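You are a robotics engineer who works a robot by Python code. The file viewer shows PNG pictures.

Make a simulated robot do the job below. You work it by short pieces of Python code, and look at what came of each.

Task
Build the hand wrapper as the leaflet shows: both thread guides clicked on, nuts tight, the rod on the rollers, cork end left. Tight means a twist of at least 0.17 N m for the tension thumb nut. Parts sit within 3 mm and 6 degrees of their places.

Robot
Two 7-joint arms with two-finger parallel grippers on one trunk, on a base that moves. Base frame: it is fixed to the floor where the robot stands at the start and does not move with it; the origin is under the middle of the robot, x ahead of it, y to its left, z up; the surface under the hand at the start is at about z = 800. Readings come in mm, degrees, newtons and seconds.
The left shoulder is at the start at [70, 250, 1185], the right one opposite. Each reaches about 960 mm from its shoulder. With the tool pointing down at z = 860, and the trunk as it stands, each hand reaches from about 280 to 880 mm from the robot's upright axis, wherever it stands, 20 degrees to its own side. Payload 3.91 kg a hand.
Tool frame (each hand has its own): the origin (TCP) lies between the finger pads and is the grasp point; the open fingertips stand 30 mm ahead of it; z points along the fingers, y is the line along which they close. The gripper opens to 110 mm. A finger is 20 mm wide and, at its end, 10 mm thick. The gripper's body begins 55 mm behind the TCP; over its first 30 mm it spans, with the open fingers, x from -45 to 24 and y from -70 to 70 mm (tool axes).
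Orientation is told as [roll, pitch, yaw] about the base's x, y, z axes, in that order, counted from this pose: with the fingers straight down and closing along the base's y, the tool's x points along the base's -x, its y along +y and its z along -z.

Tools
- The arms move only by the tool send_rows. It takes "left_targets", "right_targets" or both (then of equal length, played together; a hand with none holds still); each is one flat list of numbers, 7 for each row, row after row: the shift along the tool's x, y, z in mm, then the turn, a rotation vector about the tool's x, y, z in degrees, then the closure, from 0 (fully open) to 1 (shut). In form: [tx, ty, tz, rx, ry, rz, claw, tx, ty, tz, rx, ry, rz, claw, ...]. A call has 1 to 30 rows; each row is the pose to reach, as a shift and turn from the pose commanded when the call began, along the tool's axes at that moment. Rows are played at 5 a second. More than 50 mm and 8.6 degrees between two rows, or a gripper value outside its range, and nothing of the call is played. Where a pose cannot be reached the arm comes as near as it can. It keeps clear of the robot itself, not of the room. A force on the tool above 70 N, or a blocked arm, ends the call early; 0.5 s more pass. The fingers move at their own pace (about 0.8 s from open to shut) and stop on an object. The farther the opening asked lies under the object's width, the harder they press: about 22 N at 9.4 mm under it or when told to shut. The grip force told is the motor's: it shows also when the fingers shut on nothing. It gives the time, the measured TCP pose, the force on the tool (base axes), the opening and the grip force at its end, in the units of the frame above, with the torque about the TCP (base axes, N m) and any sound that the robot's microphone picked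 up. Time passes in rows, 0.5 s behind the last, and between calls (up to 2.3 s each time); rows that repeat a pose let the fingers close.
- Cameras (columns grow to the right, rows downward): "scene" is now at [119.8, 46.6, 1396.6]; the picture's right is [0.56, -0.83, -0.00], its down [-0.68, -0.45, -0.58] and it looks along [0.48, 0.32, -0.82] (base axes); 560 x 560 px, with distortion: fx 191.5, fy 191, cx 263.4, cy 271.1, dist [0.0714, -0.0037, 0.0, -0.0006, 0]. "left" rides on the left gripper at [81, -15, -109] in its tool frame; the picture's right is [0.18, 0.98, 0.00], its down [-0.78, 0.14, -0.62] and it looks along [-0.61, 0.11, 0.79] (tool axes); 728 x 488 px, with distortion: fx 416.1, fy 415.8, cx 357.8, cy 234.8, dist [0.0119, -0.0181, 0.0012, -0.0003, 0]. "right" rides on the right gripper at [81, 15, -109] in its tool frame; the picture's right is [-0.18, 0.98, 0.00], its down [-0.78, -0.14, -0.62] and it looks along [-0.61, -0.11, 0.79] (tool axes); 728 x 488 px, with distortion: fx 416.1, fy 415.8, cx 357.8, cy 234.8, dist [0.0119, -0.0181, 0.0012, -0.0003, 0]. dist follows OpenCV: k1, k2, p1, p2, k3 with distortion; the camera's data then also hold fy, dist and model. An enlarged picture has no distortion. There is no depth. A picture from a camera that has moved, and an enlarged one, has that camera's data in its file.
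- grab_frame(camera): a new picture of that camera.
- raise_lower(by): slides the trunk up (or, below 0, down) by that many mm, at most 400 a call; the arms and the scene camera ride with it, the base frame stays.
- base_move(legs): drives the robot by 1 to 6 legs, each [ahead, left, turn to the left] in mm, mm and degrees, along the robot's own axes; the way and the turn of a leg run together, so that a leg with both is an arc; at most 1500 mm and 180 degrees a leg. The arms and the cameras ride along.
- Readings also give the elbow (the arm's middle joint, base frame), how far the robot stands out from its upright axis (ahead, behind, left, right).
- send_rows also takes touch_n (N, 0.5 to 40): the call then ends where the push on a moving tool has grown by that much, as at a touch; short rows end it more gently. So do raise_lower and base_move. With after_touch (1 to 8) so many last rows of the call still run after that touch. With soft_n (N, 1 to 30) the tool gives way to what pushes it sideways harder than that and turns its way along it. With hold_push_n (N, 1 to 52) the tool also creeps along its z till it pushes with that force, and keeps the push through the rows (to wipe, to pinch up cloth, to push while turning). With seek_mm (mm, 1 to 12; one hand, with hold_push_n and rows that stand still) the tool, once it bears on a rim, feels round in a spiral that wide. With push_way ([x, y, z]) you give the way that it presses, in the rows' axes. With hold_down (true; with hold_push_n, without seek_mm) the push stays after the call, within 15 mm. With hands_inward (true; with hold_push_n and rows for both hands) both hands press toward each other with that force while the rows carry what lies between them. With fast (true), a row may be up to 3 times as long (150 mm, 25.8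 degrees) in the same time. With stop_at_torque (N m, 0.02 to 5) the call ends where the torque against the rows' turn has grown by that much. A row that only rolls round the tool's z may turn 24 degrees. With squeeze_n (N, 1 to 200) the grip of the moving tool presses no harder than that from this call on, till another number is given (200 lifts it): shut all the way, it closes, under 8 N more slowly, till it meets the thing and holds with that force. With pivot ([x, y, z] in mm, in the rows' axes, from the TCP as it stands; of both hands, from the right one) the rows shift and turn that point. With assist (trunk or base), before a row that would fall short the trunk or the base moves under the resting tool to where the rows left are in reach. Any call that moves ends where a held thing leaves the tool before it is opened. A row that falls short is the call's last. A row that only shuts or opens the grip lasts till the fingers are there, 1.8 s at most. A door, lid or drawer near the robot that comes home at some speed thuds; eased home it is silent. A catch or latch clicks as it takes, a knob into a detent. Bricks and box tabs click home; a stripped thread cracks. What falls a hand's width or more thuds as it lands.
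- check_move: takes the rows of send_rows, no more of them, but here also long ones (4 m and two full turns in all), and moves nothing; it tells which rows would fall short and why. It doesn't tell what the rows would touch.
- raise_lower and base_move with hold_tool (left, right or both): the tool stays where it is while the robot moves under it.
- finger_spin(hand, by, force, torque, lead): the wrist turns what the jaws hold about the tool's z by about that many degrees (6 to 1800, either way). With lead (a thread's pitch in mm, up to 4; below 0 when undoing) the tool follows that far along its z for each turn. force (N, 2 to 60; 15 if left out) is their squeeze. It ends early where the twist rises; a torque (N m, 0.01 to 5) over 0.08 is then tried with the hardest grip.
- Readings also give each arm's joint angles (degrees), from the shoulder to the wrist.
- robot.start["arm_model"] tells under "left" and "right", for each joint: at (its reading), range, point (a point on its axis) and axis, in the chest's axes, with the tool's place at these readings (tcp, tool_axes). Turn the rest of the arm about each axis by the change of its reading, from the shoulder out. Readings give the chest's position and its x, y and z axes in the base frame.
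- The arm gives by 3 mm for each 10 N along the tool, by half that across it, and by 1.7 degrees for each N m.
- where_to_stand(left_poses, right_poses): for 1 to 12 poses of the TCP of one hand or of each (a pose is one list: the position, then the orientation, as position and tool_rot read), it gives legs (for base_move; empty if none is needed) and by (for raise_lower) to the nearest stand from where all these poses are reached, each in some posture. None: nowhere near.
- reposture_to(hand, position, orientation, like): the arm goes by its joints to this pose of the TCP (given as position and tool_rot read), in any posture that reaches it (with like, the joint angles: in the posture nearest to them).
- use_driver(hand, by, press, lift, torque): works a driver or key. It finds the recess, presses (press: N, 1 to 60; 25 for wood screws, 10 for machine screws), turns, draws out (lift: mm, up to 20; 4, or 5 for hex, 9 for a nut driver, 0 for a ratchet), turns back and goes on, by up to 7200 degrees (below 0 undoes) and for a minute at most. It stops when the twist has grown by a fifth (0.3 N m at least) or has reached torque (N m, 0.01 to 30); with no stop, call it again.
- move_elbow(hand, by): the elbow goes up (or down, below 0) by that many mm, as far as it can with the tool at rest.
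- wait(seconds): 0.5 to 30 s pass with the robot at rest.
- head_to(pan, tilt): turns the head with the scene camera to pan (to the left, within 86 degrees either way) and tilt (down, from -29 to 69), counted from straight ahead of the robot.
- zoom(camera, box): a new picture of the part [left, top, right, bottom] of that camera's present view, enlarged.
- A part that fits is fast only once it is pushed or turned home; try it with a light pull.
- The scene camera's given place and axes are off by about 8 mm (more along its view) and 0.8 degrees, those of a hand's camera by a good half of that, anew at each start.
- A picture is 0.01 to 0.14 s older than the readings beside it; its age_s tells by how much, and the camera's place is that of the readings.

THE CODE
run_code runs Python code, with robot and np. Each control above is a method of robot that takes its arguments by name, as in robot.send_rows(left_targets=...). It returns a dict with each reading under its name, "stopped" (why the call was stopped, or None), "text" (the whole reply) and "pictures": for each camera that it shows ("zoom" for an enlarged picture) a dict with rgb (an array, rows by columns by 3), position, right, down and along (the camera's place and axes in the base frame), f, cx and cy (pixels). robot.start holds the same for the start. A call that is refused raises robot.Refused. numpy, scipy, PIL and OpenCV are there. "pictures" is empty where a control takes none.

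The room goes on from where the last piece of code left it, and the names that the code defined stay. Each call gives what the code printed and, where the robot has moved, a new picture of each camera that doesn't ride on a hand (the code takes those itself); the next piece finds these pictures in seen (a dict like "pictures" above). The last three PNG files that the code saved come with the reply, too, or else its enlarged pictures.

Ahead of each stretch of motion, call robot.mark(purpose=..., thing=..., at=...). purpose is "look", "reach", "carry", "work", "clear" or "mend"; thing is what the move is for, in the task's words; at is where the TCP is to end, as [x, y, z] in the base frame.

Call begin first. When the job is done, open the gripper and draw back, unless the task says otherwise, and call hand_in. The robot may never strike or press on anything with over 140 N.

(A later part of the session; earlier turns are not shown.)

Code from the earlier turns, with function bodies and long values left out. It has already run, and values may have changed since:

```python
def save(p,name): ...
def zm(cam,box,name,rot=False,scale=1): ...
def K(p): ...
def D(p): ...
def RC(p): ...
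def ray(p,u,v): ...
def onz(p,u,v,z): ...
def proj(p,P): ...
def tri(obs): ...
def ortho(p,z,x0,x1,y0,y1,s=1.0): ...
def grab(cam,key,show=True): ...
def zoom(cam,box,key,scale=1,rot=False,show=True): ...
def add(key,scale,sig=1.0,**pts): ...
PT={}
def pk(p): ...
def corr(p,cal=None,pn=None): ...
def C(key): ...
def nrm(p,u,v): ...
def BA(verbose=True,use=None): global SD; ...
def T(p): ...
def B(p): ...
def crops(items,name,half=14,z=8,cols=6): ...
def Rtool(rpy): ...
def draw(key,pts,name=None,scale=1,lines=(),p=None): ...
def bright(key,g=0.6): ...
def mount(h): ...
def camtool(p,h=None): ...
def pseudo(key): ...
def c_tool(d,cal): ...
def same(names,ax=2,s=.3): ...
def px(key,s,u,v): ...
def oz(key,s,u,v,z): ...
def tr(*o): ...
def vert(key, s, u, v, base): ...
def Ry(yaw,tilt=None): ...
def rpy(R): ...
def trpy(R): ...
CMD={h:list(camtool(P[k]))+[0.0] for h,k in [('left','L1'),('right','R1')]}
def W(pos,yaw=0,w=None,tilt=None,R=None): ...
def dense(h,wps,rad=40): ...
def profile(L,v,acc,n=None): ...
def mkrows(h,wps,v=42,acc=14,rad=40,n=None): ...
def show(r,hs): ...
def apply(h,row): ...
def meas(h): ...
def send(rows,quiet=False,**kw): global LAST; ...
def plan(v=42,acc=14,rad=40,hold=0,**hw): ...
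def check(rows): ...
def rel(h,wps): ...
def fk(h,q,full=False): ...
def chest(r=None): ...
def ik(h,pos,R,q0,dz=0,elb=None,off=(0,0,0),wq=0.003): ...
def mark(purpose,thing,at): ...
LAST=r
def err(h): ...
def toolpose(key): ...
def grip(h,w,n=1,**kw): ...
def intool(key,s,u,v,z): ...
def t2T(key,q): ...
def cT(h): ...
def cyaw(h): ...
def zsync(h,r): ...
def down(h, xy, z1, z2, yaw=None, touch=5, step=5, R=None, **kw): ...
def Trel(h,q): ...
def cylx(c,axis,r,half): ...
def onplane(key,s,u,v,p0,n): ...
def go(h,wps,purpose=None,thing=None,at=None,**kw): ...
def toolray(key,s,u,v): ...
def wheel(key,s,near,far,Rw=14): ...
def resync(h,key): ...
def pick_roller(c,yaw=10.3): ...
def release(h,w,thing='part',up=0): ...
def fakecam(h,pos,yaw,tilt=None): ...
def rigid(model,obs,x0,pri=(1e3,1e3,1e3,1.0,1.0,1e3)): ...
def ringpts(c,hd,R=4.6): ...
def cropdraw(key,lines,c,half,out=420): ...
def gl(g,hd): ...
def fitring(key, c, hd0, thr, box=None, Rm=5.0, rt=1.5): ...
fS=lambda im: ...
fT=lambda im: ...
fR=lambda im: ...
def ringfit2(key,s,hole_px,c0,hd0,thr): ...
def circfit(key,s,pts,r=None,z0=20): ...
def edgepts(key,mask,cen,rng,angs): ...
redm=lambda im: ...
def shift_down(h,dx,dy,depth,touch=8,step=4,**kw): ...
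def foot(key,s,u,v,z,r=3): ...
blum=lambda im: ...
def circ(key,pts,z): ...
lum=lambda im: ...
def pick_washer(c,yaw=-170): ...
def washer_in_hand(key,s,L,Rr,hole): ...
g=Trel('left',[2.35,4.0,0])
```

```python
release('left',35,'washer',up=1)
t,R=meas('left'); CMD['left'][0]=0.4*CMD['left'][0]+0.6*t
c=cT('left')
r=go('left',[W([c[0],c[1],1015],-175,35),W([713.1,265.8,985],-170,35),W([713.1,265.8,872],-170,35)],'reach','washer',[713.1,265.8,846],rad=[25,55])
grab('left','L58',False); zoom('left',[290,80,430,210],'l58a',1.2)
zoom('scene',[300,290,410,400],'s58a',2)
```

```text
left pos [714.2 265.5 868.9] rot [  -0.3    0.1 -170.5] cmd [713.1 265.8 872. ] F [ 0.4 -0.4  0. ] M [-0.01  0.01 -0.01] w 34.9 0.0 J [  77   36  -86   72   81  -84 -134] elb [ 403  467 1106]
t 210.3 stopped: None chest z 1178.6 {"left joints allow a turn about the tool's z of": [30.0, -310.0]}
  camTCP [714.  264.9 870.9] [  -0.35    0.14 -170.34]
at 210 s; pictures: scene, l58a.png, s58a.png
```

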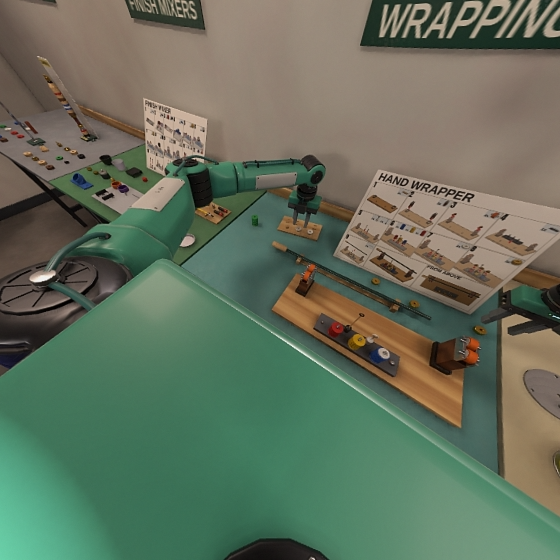

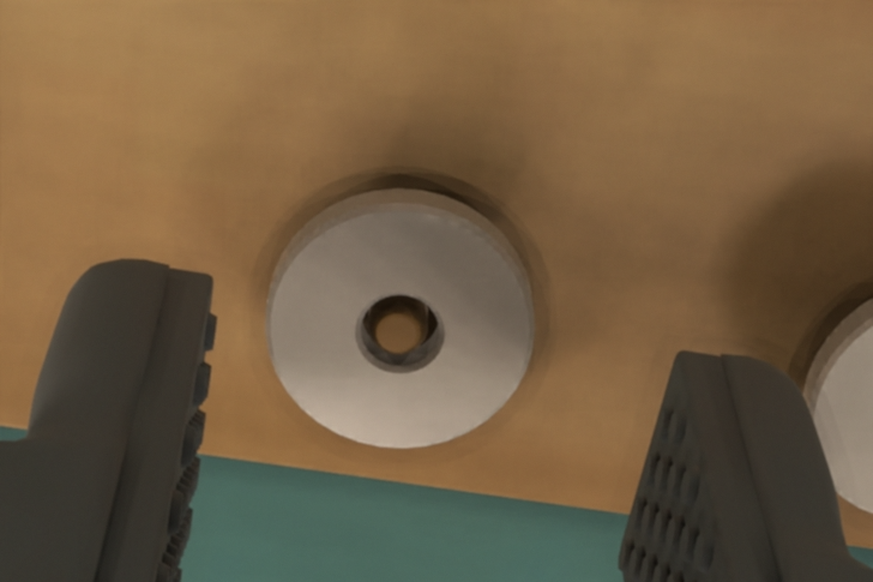

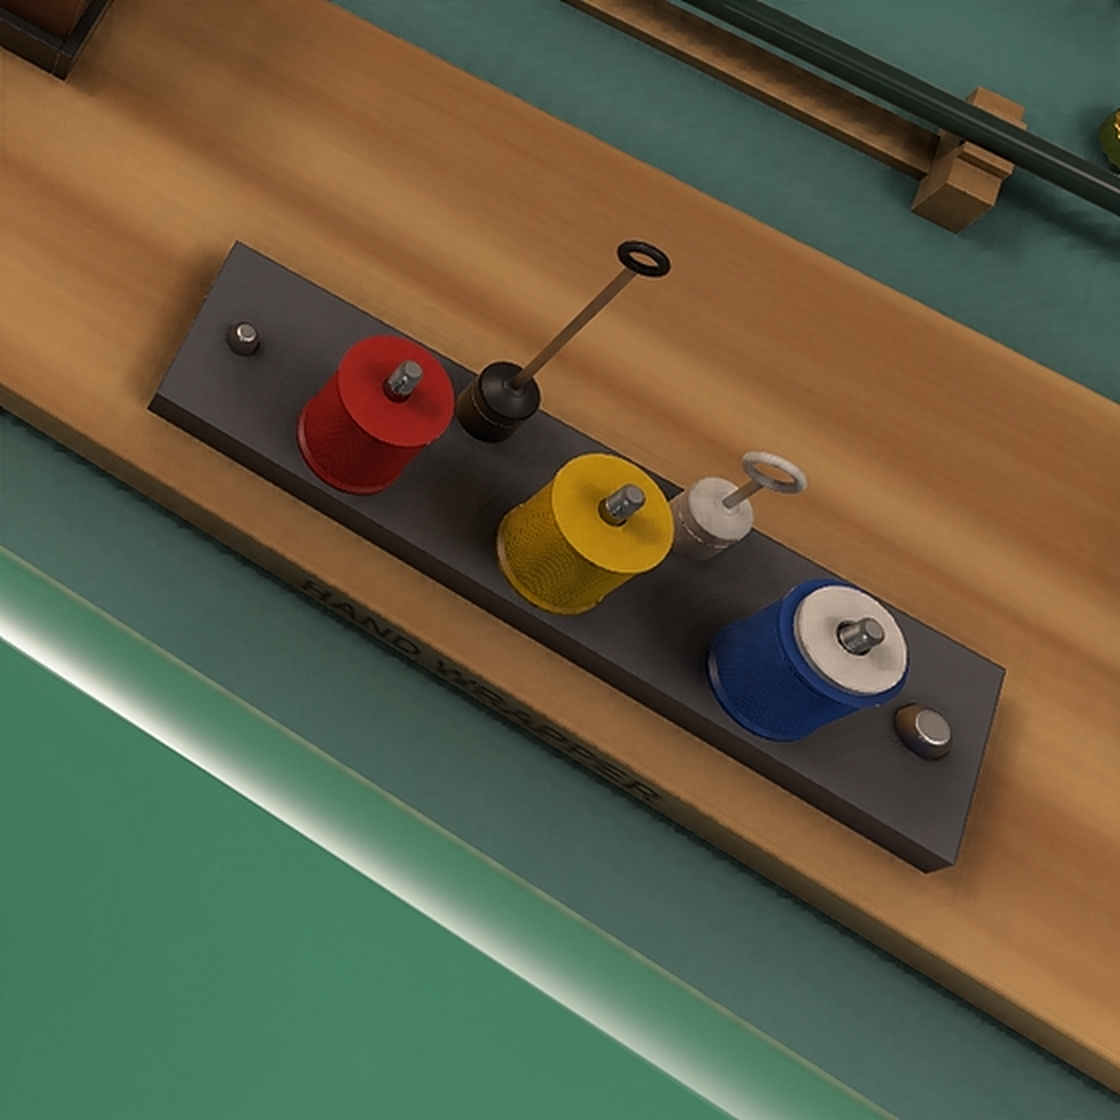

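```python
def washer_in_tool(key,s,L,Rr,hole,zr=(20,70)):
    z=min(np.arange(*zr,0.1),key=lambda z:abs(np.linalg.norm(intool(key,s,*L,z+1)-intool(key,s,*Rr,z+1))-23.86)); return intool(key,s,*hole,z)
q=washer_in_tool('l58a',1.2,(267,320),(535,320),(400,333)); q2=intool('l58a',1.2,400,333,49.3); print(q,q2)
q=(q+q2)/2
add('s58a',2,0.8,dL=(247,332),dR=(932,727),sLNRb=(66,79)); names=BA(False)
ST=[oz('s58a',2,*uv,892.7) for uv in [(411,369),(633,494),(873,628)]]; print(np.array(ST))
def take_washer(q,dest,yaw):
    a=Trel('left',[q[0],q[1],q[2]-24.8-9]); b=Trel('left',[q[0],q[1],q[2]-24.8])
    r=go('left',[W(a,R=CMD['left'][1]),W(b,R=CMD['left'][1])],'reach','washer',v=12,acc=6,rad=6)
    r=grip('left',0); assert 22<r['left_grip_width']<25
    t,R=meas('left'); CMD['left'][0]=0.4*CMD['left'][0]+0.6*t; c=cT('left')
    return go('left',[W([c[0],c[1],1005],-170),W([dest[0],dest[1],1018],yaw),W([dest[0],dest[1],934],yaw)],'carry','washer',[dest[0],dest[1],908],rad=[80,22],v=42,acc=12)
r=take_washer(q,ST[1],-175)
grab('left','L59'); zoom('left',[290,100,430,230],'l59a',1.2); zoom('left',[180,70,540,190],'l59b',1.5)
```

```text
[-1.76 -2.02 48.6 ] [-2.12 -1.97 49.3 ]
[[ 366.08  -19.24  892.7 ]
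 [ 366.04  -75.22  892.7 ]
 [ 366.26 -131.24  892.7 ]]
left pos [711.6 267.  846.3] rot [  -0.3    0.1 -170.4] cmd [710.8 267.4 847.8] F [-0.5 -0.1 -0.1] M [-0.02 -0.   -0.02] w 34.9 0.2 J [  75   35  -86   71   80  -82 -134] elb [ 398  463 1095]
t 211.5 stopped: None chest z 1178.6 {"left joints allow a turn about the tool's z of": [30.0, -310.0]}
  camTCP [711.9 266.  848.4] [  -0.29    0.07 -170.45]
left pos [711.2 266.9 846.1] rot [  -0.5    0.1 -170.4] cmd [710.8 267.4 847.8] F [-0.2 -0.6 -0.4] M [0.   0.   0.01] w 23.1 21.8 J [  75   35  -86   71   80  -82 -134] elb [ 398  463 1095]
t 212.0 stopped: None chest z 1178.6 {"left joints allow a turn about the tool's z of": [30.0, -310.0]}
  camTCP [711.6 265.9 848.3] [  -0.32    0.02 -170.45]
left pos [365.9 -74.3 933.1] rot [  -0.3    0.1 -175.1] cmd [366.  -75.2 934. ] F [ 0.4 -1.  -0.3] M [-0.01  0.    0.  ] w 23.1 21.7 J [ 82   8 -91 117  81 -92 -66] elb [ 467  283 1117]
t 216.3 stopped: None chest z 1177.5 {"left joints allow a turn about the tool's z of": [100.0, -240.0]}
  camTCP [365.8 -74.9 935. ] [  -0.5     0.09 -175.11]
at 216 s; pictures: scene, L59.png, l59a.png, l59b.png
```

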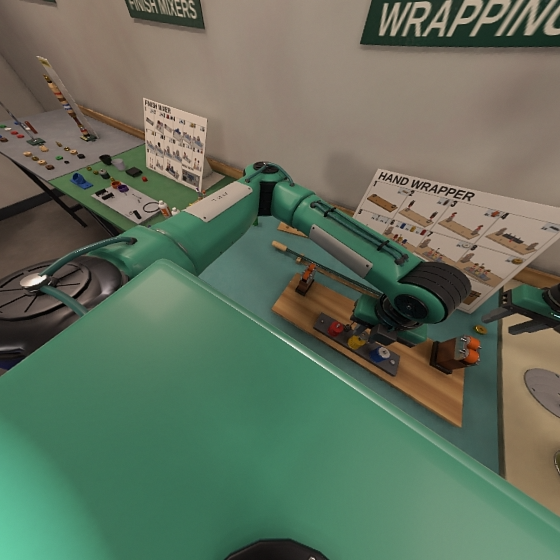

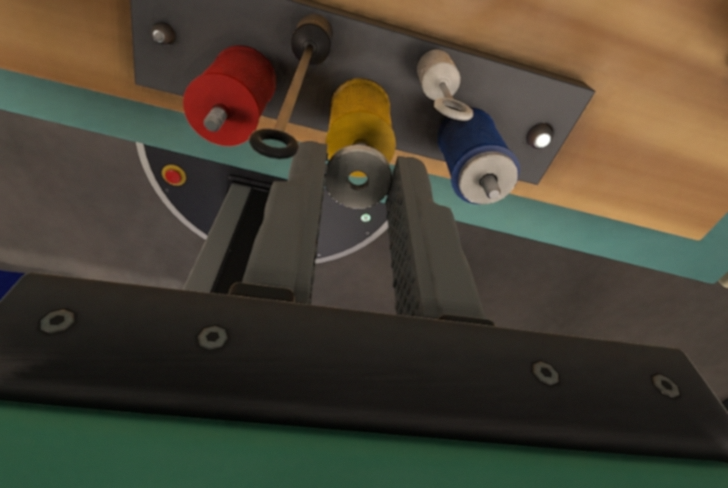

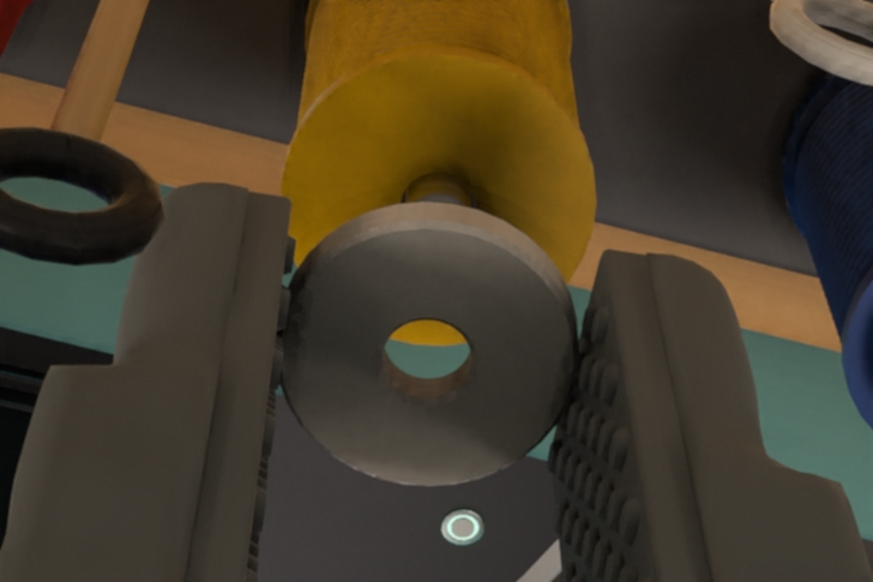

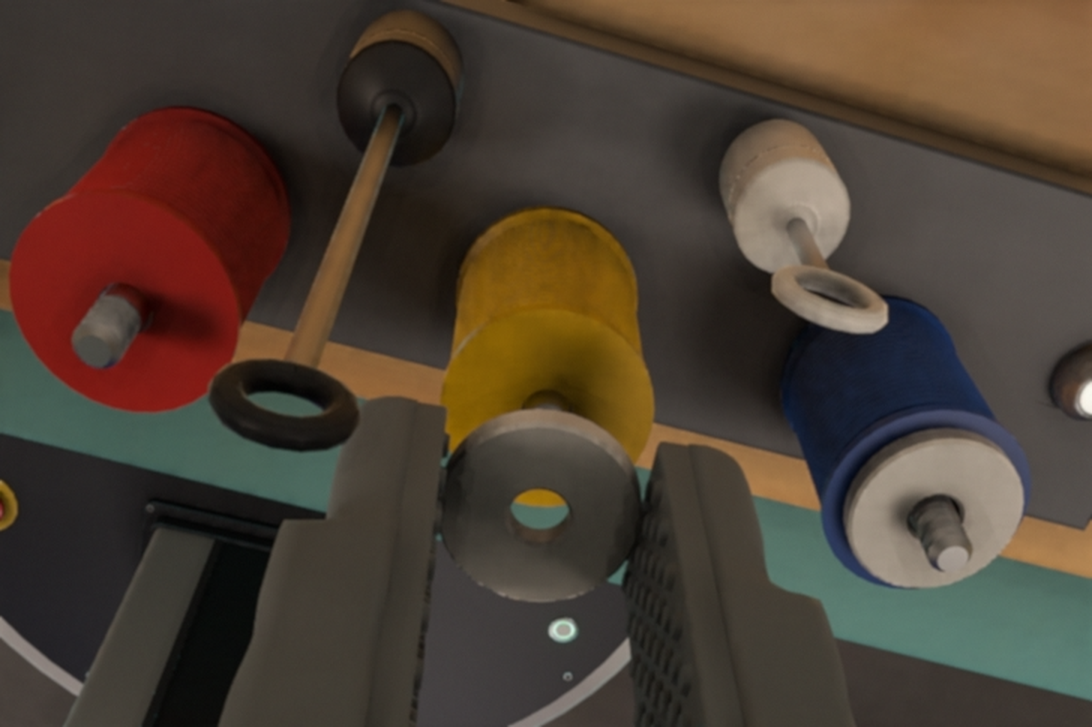

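```python
def midstud(key,s,p1,p2,zr=(0,80),L=112):
    z=min(np.arange(*zr,0.05),key=lambda z:abs(np.linalg.norm(intool(key,s,*p1,z)-intool(key,s,*p2,z))-L)); return intool(key,s,*p1,z),intool(key,s,*p2,z)
c_,a=midstud('l59b',1.5,(93,349),(953,558)); print((c_+a)/2)
print(washer_in_tool('l59a',1.2,(280,350),(578,350),(428,361)),[intool('l59a',1.2,428,361,z) for z in(25.5,26,26.5)])
zt=(c_+a)[2]/2; print('thread end',foot('l59a',1.2,440,195,zt+9,3))
```

```text
[-0.29  1.24 41.1 ]
[-0.84  0.26 27.5 ] [array([ 0.33,  0.04, 25.5 ]), array([ 0.04,  0.1 , 26.  ]), array([-0.25,  0.15, 26.5 ])]
thread end [-0.18  1.37]
at 216 s; pictures: none, as the robot has not moved
```

```python
t,R=meas('left'); CMD['left'][0][2]=0.5*(t[2]-0.4)+0.5*LAST['left_position'][2]
g=Trel('left',[-0.1,1.05,0])
r=down('left',g[:2],929,904,touch=5,step=3)
grab('left','L60',False); zoom('left',[290,100,430,230],'l60a',1.2)
```

```text
left pos [364.9 -75.  912.4] rot [  -0.3    0.1 -175.1] cmd [366.  -76.3 904. ] F [-0.1  0.1 -0.7] M [ 0.02 -0.02  0.01] w 23.1 22.1 J [ 80   7 -93 116  79 -91 -66] elb [ 463  285 1107]
t 218.7 stopped: stopped in row 10 (left hand): the force on the tool changed by as much as was asked; the commanded pose now lies on the row's line, as far along as the tool got chest z 1177.4 {"left joints allow a turn about the tool's z of": [100.0, -240.0], 'stopped in row 10 (left hand)': "the force on the tool changed by as much as was asked; the commanded pose now lies on the row's line, as far along as the tool got"}
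  camTCP [365.8 -76.6 911.4] [  -0.4     0.04 -175.17]
at 219 s; pictures: scene, l60a.png
```

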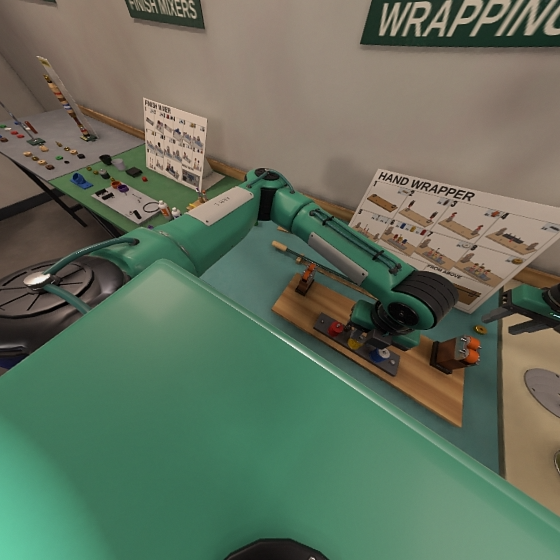

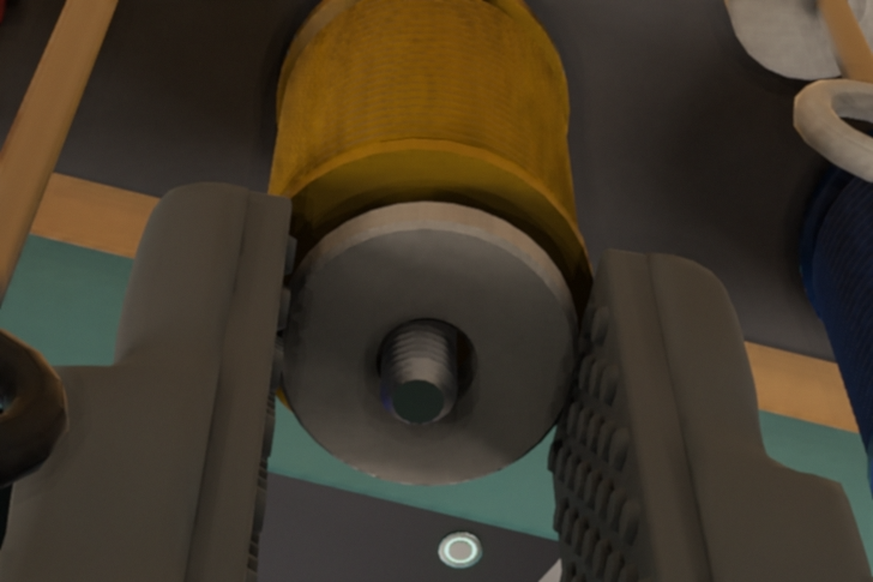

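```python
r=shift_down('left',0,-0.65,cT('left')[2]-904,touch=5,step=2.5)
grab('left','L61',False); zoom('left',[290,100,430,230],'l61a',1.2)
```

```text
left pos [365.  -73.9 909.2] rot [  -0.3    0.1 -175.1] cmd [366.  -75.6 904. ] F [ 0.4  0.5 -0.3] M [ 0.02 -0.04  0.  ] w 23.1 21.6 J [ 80   7 -94 116  79 -90 -66] elb [ 462  282 1106]
t 220.4 stopped: stopped in row 6 (left hand): the force on the tool changed by as much as was asked; the commanded pose now lies on the row's line, as far along as the tool got chest z 1177.4 {"left joints allow a turn about the tool's z of": [100.0, -240.0], 'stopped in row 6 (left hand)': "the force on the tool changed by as much as was asked; the commanded pose now lies on the row's line, as far along as the tool got"}
  camTCP [366.1 -76.4 910.1] [  -0.43   -0.1  -175.12]
at 220 s; pictures: scene, l61a.png
```

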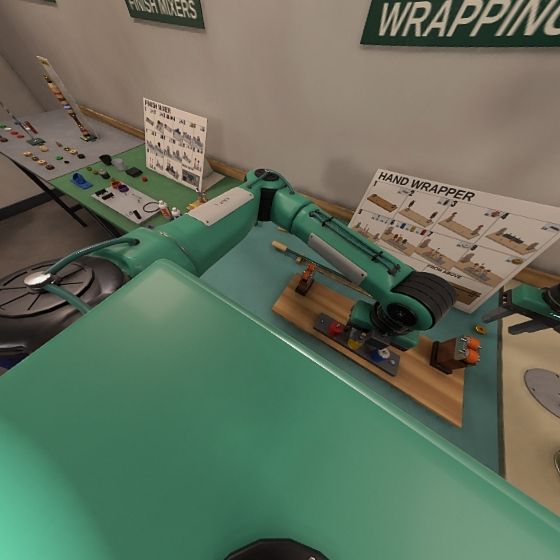

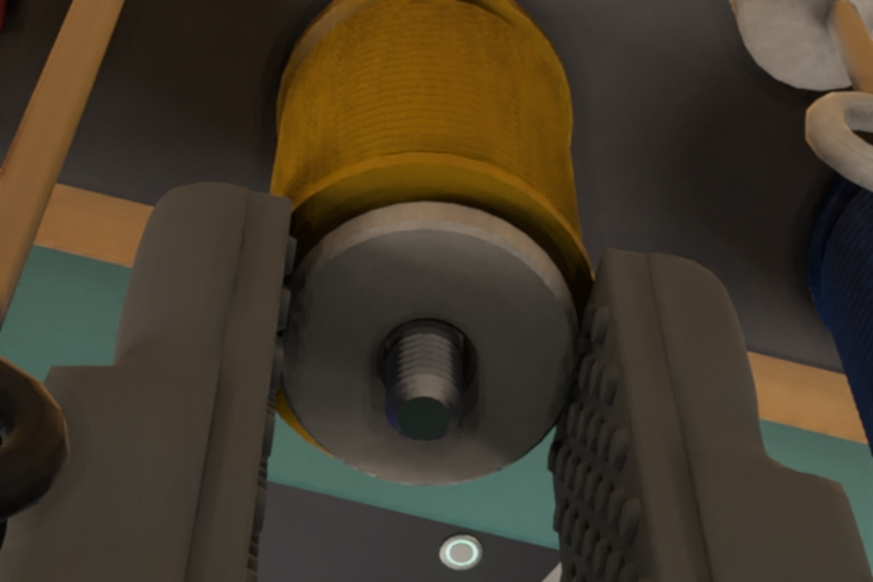

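```python
release('left',35,'washer',up=1)
t,R=meas('left'); CMD['left'][0]=0.4*CMD['left'][0]+0.6*t
c=cT('left')
r=go('left',[W([c[0],c[1],1015],-175,35),W([721.2,215.8,985],-170,35),W([721.2,215.8,872],-170,35)],'reach','washer',[721.6,215.5,846],rad=[25,55])
grab('left','L62',False); zoom('left',[290,80,430,210],'l62a',1.2)
zoom('scene',[300,290,410,400],'s62a',2)
```

```text
left pos [723.1 215.8 869.4] rot [  -0.3    0.  -170.4] cmd [721.2 215.8 872. ] F [0.8 0.3 0.4] M [-0.02 -0.01 -0.02] w 35.0 0.1 J [  78   30  -87   69   81  -84 -131] elb [ 421  433 1106]
t 225.2 stopped: None chest z 1174.8 {"left joints allow a turn about the tool's z of": [40.0, -310.0]}
  camTCP [723.5 215.  872.4] [  -0.22    0.07 -170.39]
at 225 s; pictures: scene, l62a.png, s62a.png
```

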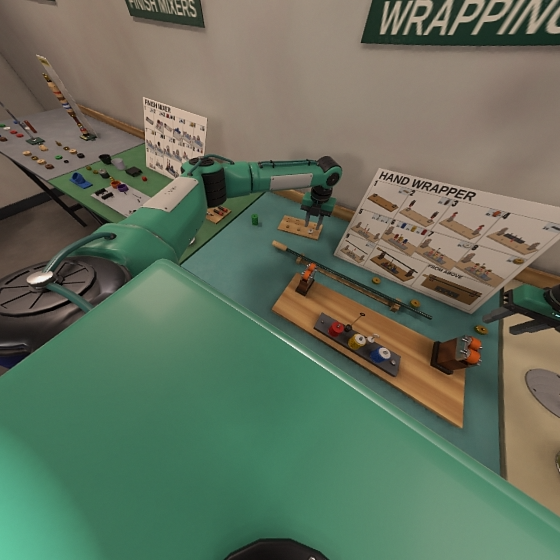

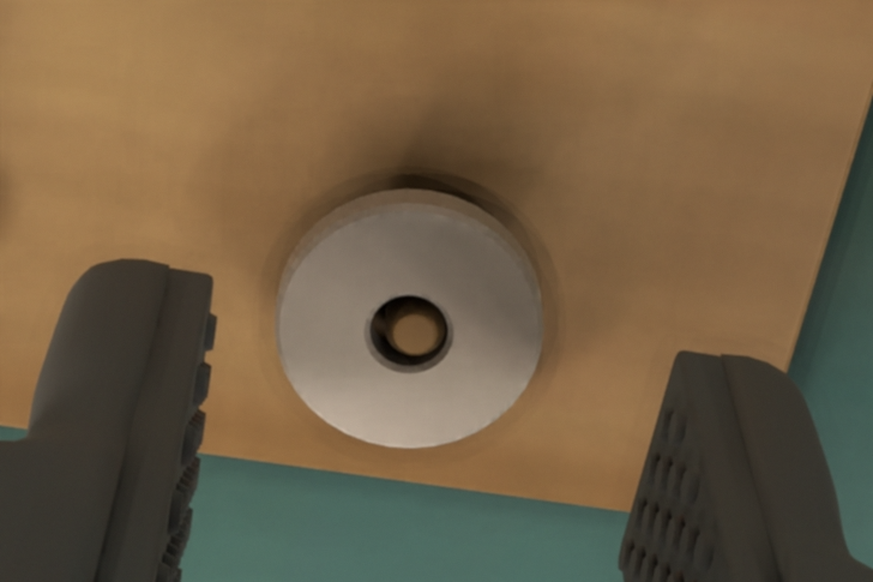

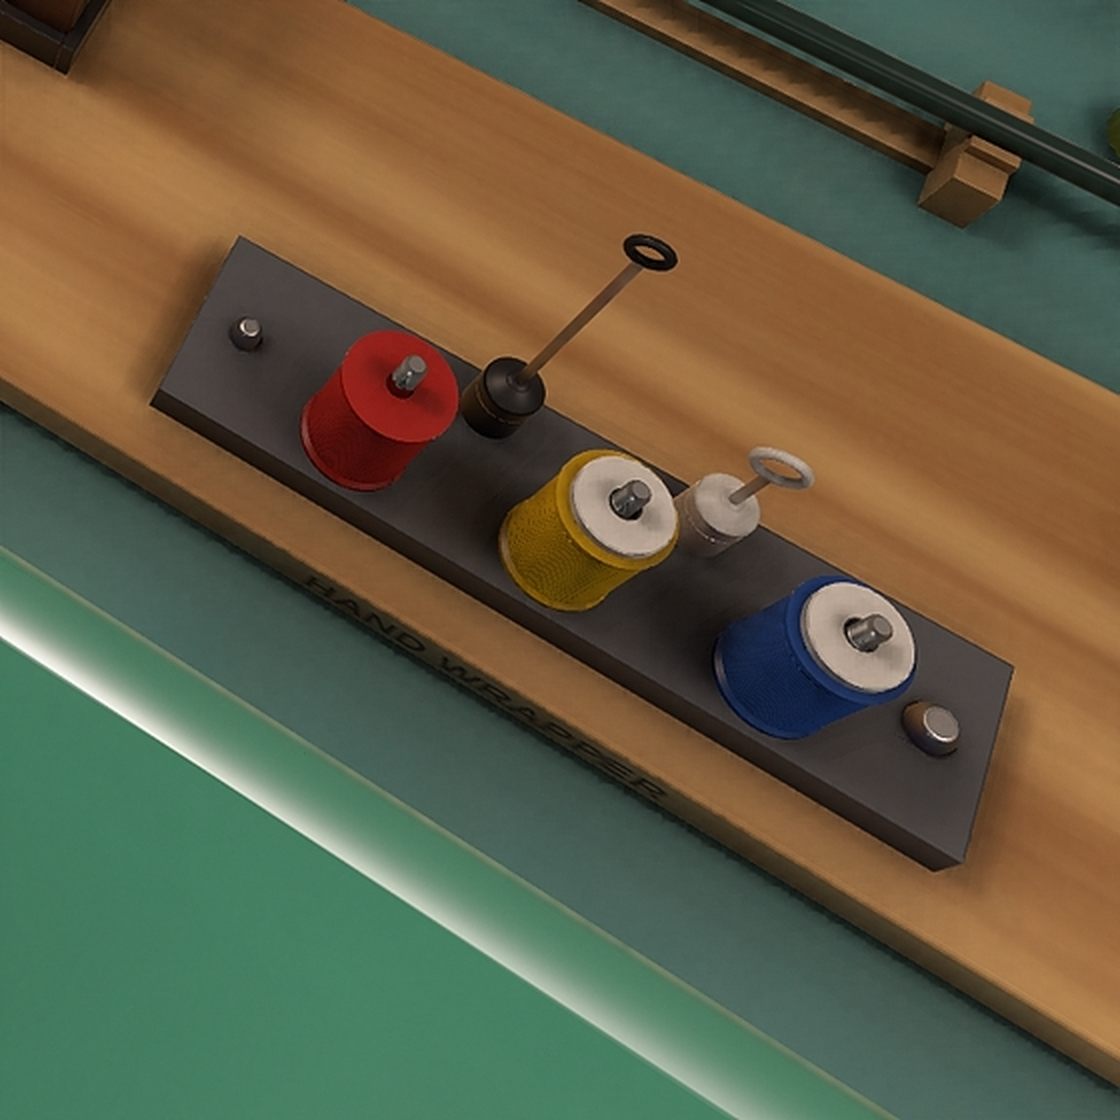

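```python
q=washer_in_tool('l62a',1.2,(276,320),(544,320),(409,333)); q2=intool('l62a',1.2,409,333,49.8); print(q,q2,T(LAST['right_position']))
q=(q+q2)/2
r=take_washer(q+[0,0,0.5],ST[0],-185)
grab('left','L63'); zoom('left',[290,100,430,230],'l63a',1.2); zoom('left',[430,70,690,200],'l63b',1.5)
```

```text
[-1.62 -1.24 48.6 ] [-2.23 -1.14 49.8 ] [ 616.32 -352.22  879.4 ]
left pos [720.3 220.1 845.8] rot [  -0.3    0.  -170.4] cmd [719.1 216.6 847.1] F [-0.1 -0.5 -0.2] M [ 0.03 -0.01  0.01] w 35.0 0.0 J [  77   30  -87   68   80  -82 -132] elb [ 417  432 1090]
t 226.4 stopped: None chest z 1174.7 {"left joints allow a turn about the tool's z of": [40.0, -310.0]}
  camTCP [721.2 216.4 848.2] [  -0.31   -0.09 -170.43]
left pos [719.9 219.8 845.7] rot [  -0.3   -0.1 -170.4] cmd [719.1 216.6 847.1] F [-0.1  0.3 -0.2] M [ 0.   -0.02  0.01] w 23.1 21.9 J [  77   30  -87   68   80  -82 -131] elb [ 417  432 1090]
t 226.9 stopped: None chest z 1174.7 {"left joints allow a turn about the tool's z of": [40.0, -310.0]}
  camTCP [720.7 216.1 848. ] [  -0.35   -0.15 -170.43]
left pos [365.  -16.8 932.1] rot [ -0.3  -0.1 174.8] cmd [366.1 -19.2 934. ] F [ 0.9 -1.   0.2] M [ 0.02 -0.01  0.  ] w 23.1 21.9 J [ 81  16 -91 124  81 -92 -77] elb [ 455  340 1112]
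t 231.0 stopped: None chest z 1173.6 {"left joints allow a turn about the tool's z of": [90.0, -250.0]}
  camTCP [366.2 -18.6 932.7] [ -0.3   -0.18 174.79]
at 231 s; pictures: scene, L63.png, l63a.png, l63b.png
```

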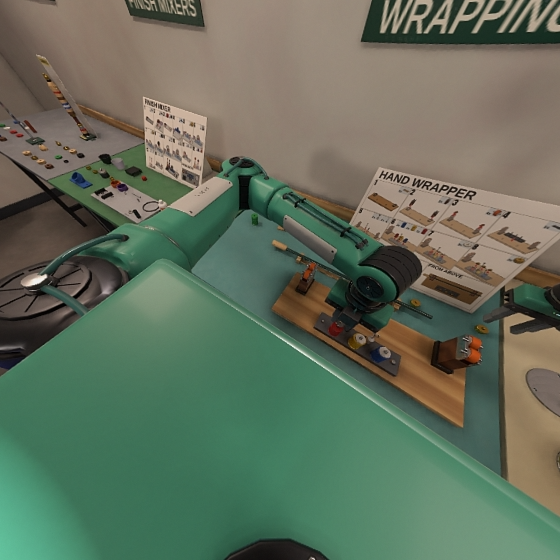

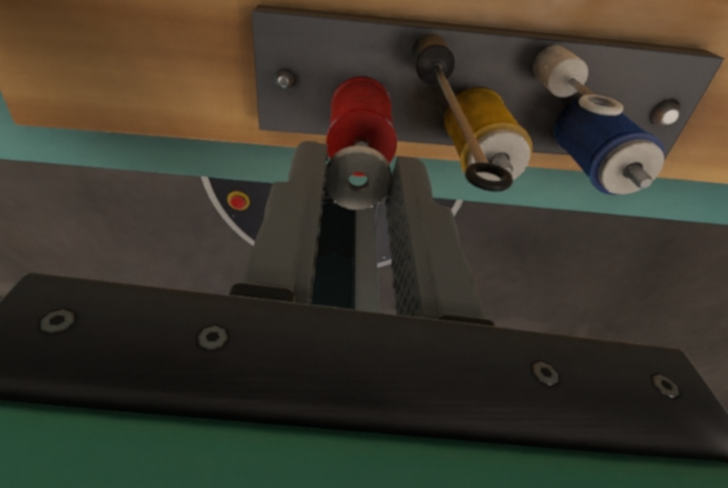

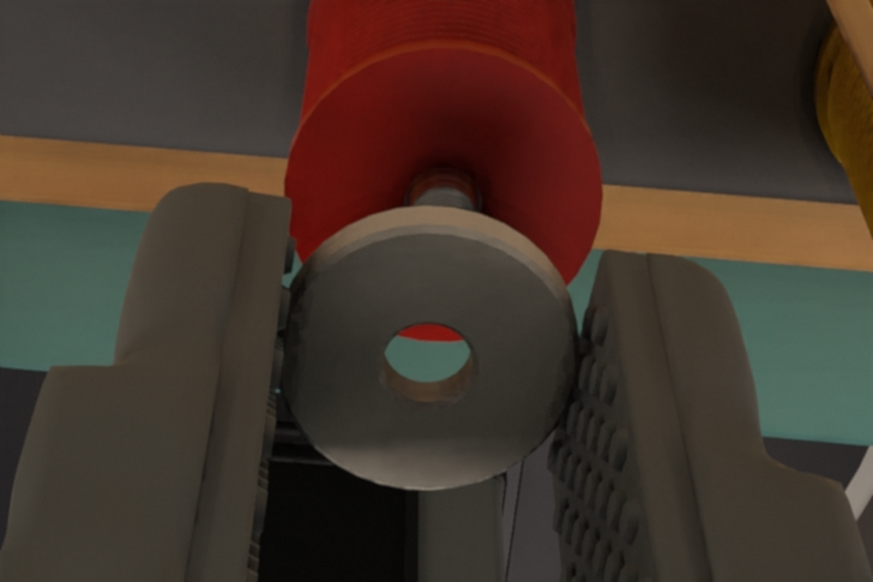

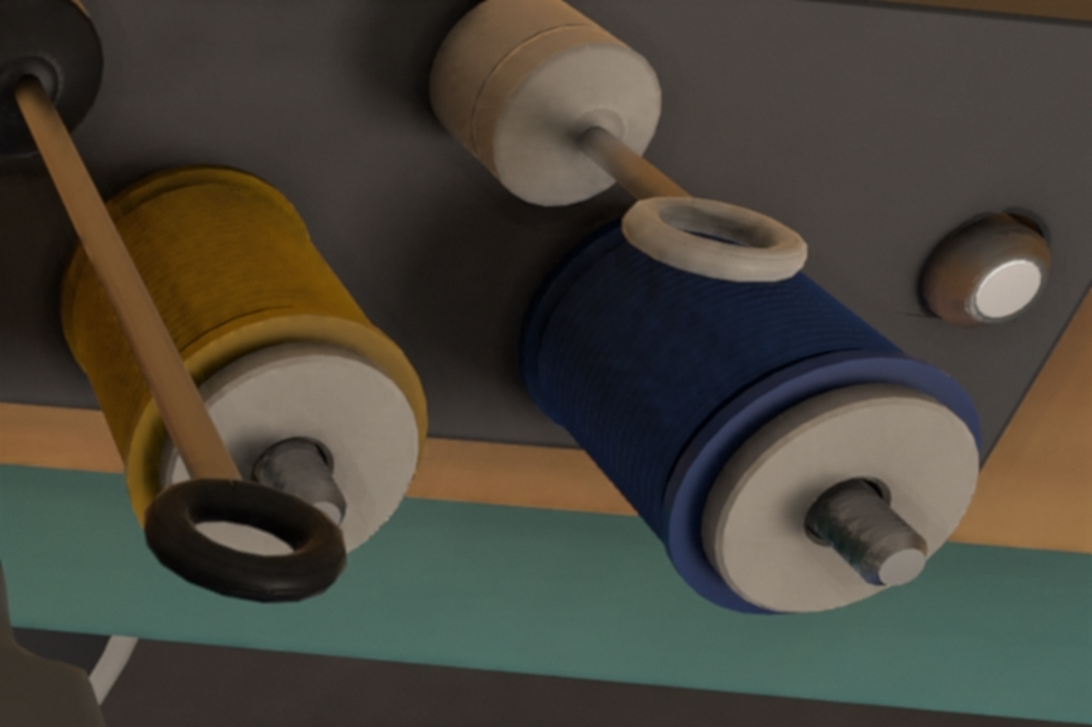

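```python
for zt in [38.5,39.5,40.5]:
    f=foot('l63a',1.2,444,189,zt+9,3); a=intool('l63b',1.5,902,567,zt); print(zt,f,np.linalg.norm(a[:2]-f).round(2))
print(washer_in_tool('l63a',1.2,(280,350),(578,350),(428,365)),[intool('l63a',1.2,428,365,z) for z in(25.5,26,26.5)])
```

```text
38.5 [1.67 1.38] 111.24
39.5 [1.2  1.47] 112.04
40.5 [0.73 1.57] 112.84
[-1.2   0.32 27.5 ] [array([-0.03,  0.11, 25.5 ]), array([-0.32,  0.16, 26.  ]), array([-0.61,  0.22, 26.5 ])]
at 231 s; pictures: none, as the robot has not moved
```

```python
t,R=meas('left'); CMD['left'][0][2]=0.5*(t[2]-0.4)+0.5*LAST['left_position'][2]
g=Trel('left',[1.35,0.85,0])
r=down('left',g[:2],928,904,touch=5,step=3)
grab('left','L64',False); zoom('left',[290,100,430,230],'l64a',1.2)
```

```text
left pos [367.3 -17.9 910.8] rot [ -0.2  -0.2 174.8] cmd [367.3 -20.2 904. ] F [-1.7 -1.  -0.9] M [-0.01  0.05  0.01] w 23.1 21.9 J [ 80  16 -93 123  79 -91 -78] elb [ 453  342 1100]
t 233.4 stopped: stopped in row 10 (left hand): the force on the tool changed by as much as was asked; the commanded pose now lies on the row's line, as far along as the tool got chest z 1173.5 {"left joints allow a turn about the tool's z of": [90.0, -250.0], 'stopped in row 10 (left hand)': "the force on the tool changed by as much as was asked; the commanded pose now lies on the row's line, as far along as the tool got"}
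  camTCP [368.  -19.6 912.3] [ -0.25  -0.26 174.83]
at 233 s; pictures: scene, l64a.png
```

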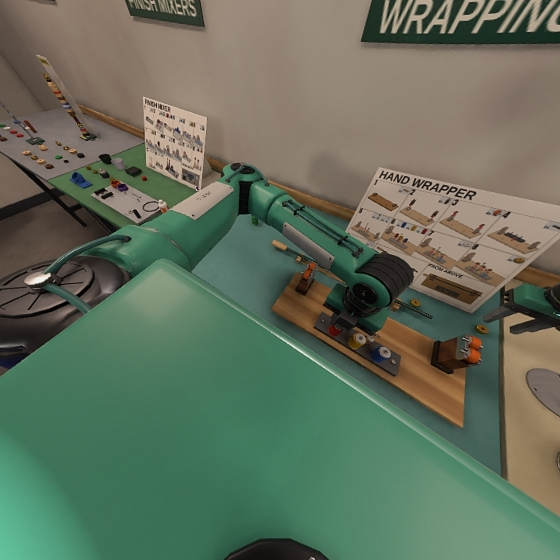

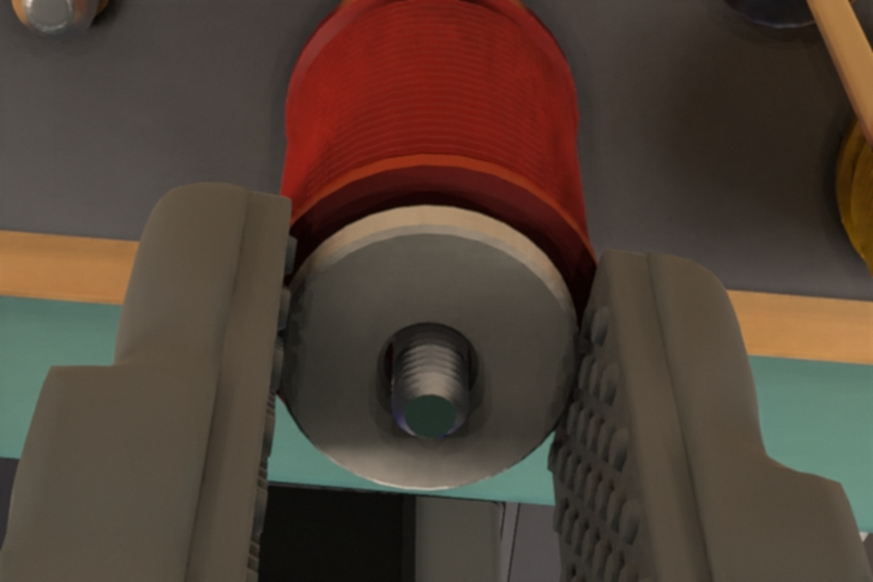

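```python
print([intool('l64a',1.2,430,415,z) for z in(18.3,18.8,19.3)])
r=shift_down('left',-0.8,0.25,cT('left')[2]-904,touch=5,step=2.5)
grab('left','L65',False); zoom('left',[290,100,430,230],'l65a',1.2)
```

```text
[array([-0.08,  0.24, 18.3 ]), array([-0.39,  0.3 , 18.8 ]), array([-0.7 ,  0.36, 19.3 ])]
left pos [364.1 -17.4 911.3] rot [ -0.2   0.  174.8] cmd [366.5 -20.4 904. ] F [0.6 0.5 2. ] M [-0.03 -0.04 -0.04] w 23.1 22.3 J [ 80  16 -93 123  78 -91 -78] elb [ 453  342 1100]
t 234.8 stopped: stopped in row 4 (left hand): the force on the tool changed by as much as was asked; the commanded pose now lies on the row's line, as far along as the tool got chest z 1173.6 {"left joints allow a turn about the tool's z of": [90.0, -250.0], 'stopped in row 4 (left hand)': "the force on the tool changed by as much as was asked; the commanded pose now lies on the row's line, as far along as the tool got"}
  camTCP [366.  -18.9 912.5] [ -0.14  -0.21 174.85]
at 235 s; pictures: scene, l65a.png
```

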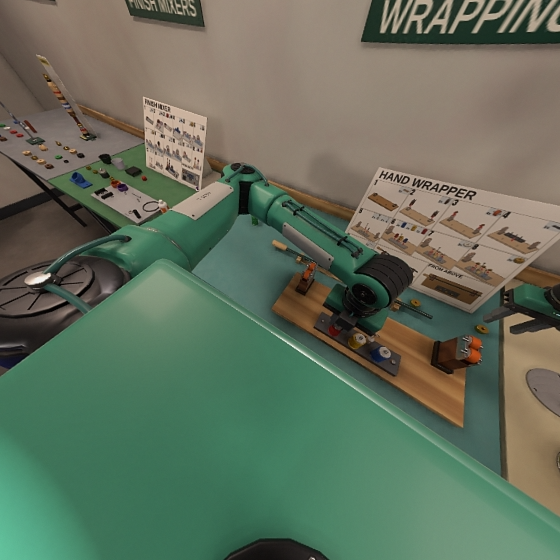

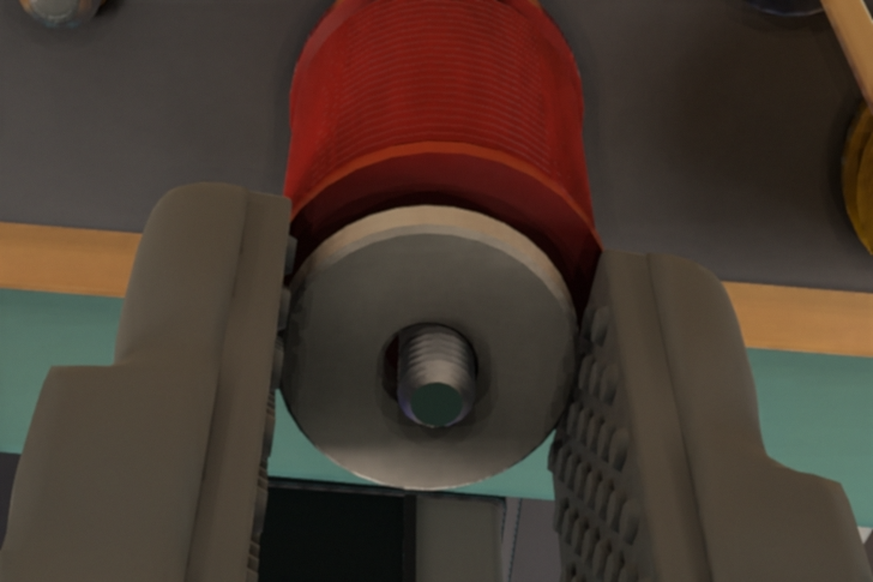

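```python
r=shift_down('left',0.15,0.65,cT('left')[2]-904,touch=6,step=2.5)
grab('left','L66',False); zoom('left',[290,100,430,230],'l66a',1.2)
```

```text
left pos [366.  -17.6 909.2] rot [ -0.3  -0.1 174.8] cmd [366.6 -21.  904. ] F [-0.6  0.3 -0.2] M [-0.02 -0.    0.03] w 23.1 21.6 J [ 79  16 -93 123  78 -91 -78] elb [ 453  342 1099]
t 236.5 stopped: stopped in row 6 (left hand): the force on the tool changed by as much as was asked; the commanded pose now lies on the row's line, as far along as the tool got chest z 1173.5 {"left joints allow a turn about the tool's z of": [90.0, -250.0], 'stopped in row 6 (left hand)': "the force on the tool changed by as much as was asked; the commanded pose now lies on the row's line, as far along as the tool got"}
  camTCP [366.9 -18.5 909.9] [ -0.34  -0.23 174.84]
at 236 s; pictures: scene, l66a.png
```

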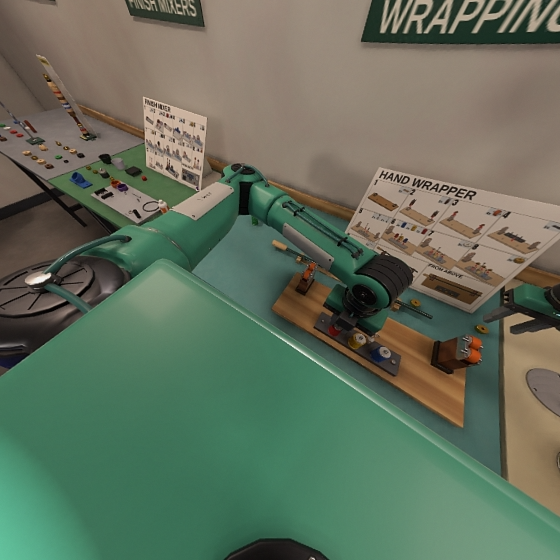

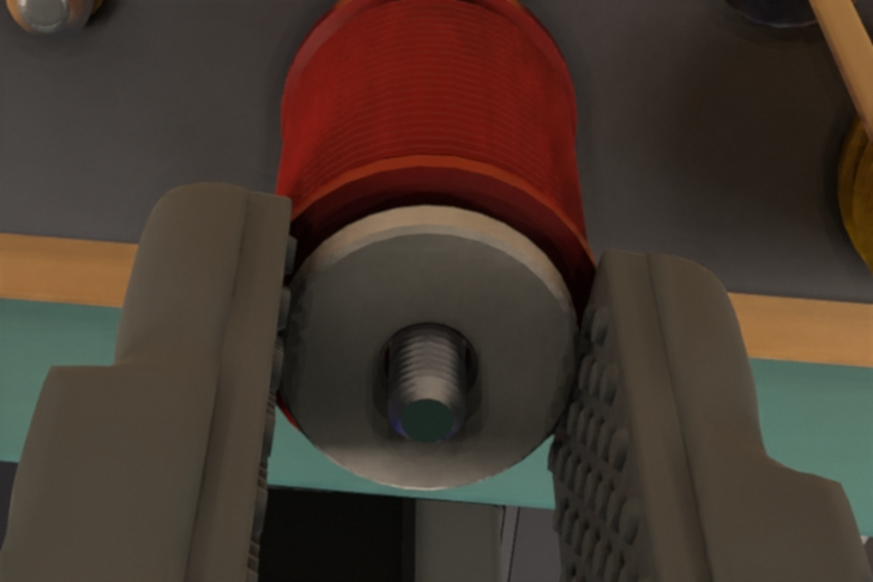

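```python
release('left',35,'washer',up=1)
t,R=meas('left'); CMD['left'][0]=0.4*CMD['left'][0]+0.6*t
c=cT('left')
r=go('left',[W([c[0],c[1],1015],-185,35),W([570,270,1000],-100,35)],'clear','washer',rad=25)
grab('right','R67',False); zoom('right',[290,70,430,200],'r67a',1.2)
zoom('scene',[300,290,410,400],'s67a',2)
grab('left','L67')
```

```text
left pos [ 570.   272.8 1002.1] rot [   0.     0.2 -100.6] cmd [ 570.  270. 1000.] F [-0.4 -0.8 -0.3] M [0.01 0.01 0.  ] w 34.7 0.1 J [ 86  52 -82 106  89 -96 -47] elb [ 330  554 1159]
t 241.6 stopped: None chest z 1173.1 {"left joints allow a turn about the tool's z of": [120.0, -220.0]}
  camTCP [ 571.9  269.6 1001.6] [  -0.09    0.32 -100.64]
at 242 s; pictures: scene, r67a.png, s67a.png, L67.png
```

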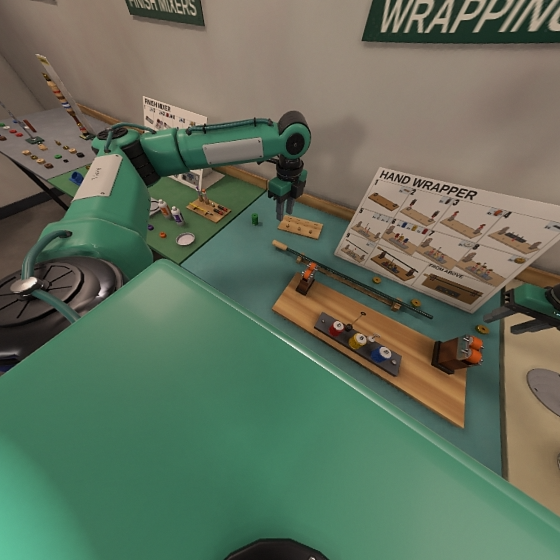

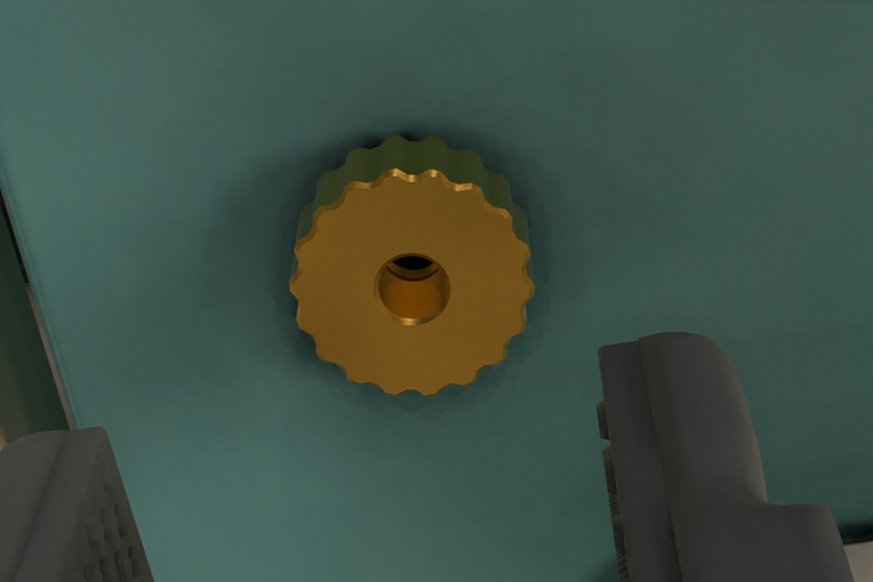

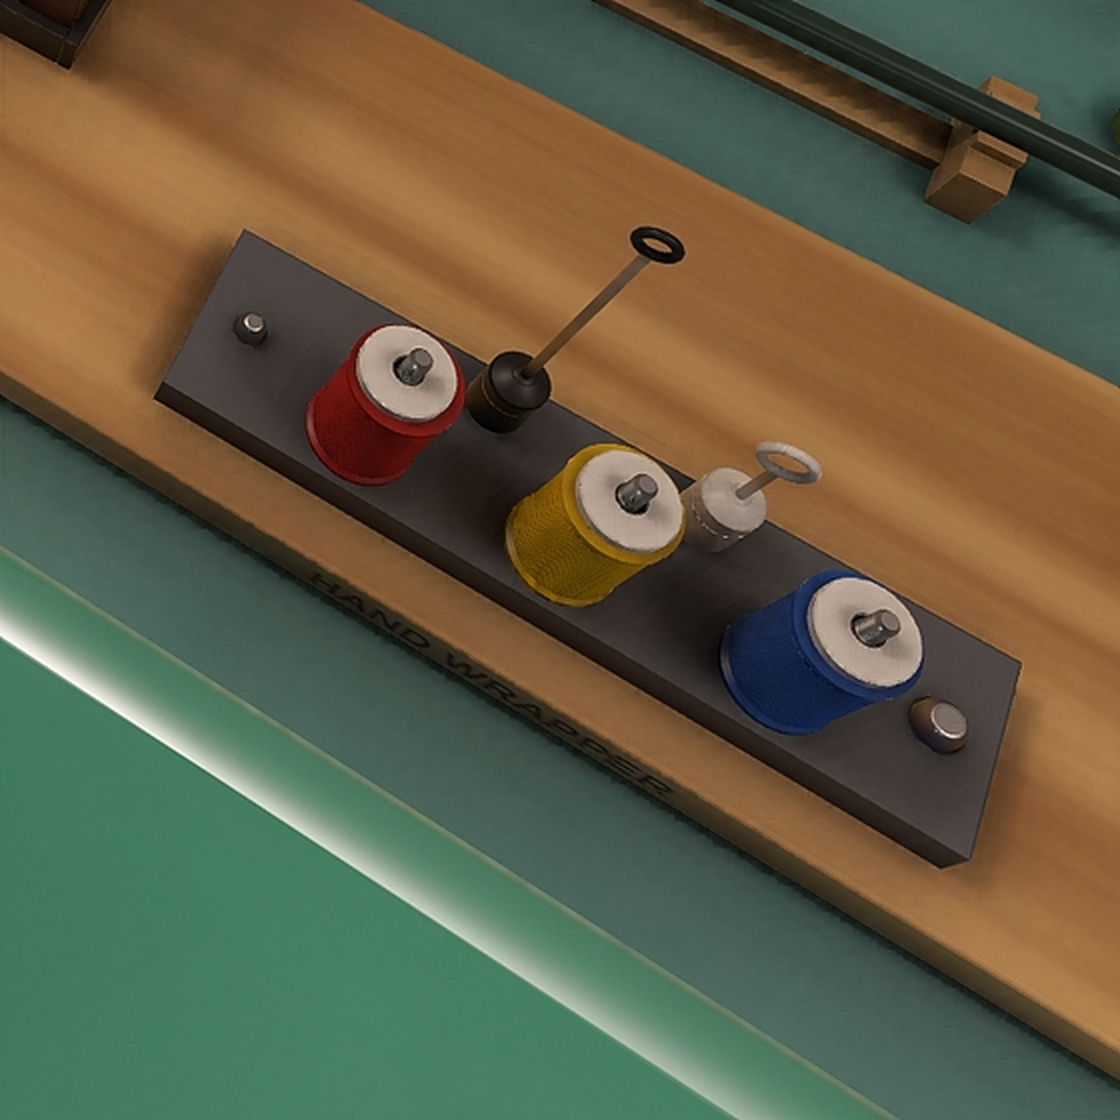

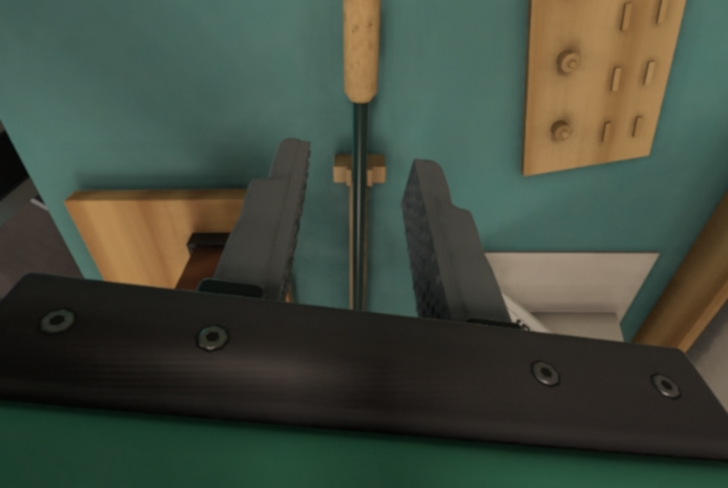

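```python
grab('right','r68',True); grab('scene','s68',True); zoom('right',[270,60,430,240],'r68a',1.2)
print(np.round(T(toolpose('r68')[0]),2), np.round(trpy(toolpose('r68')[1]),2))
print({k:np.round(T(v),1) for k,v in PT.items() if k[0]=='n' or k in 'ABC'})
```

```text
[ 614.67 -351.37  881.21] [ 0.07 -0.09 -0.08]
{'n1': array([628.4, -74.8, 812.8]), 'n2': array([ 605.3, -194.7,  812.9]), 'n3': array([ 615.1, -350.3,  812.9]), 'nB': array([365.8, -74.2, 892.8]), 'nC': array([365.8, -18.6, 892.8])}
at 242 s; pictures: r68.png, s68.png, r68a.png
```

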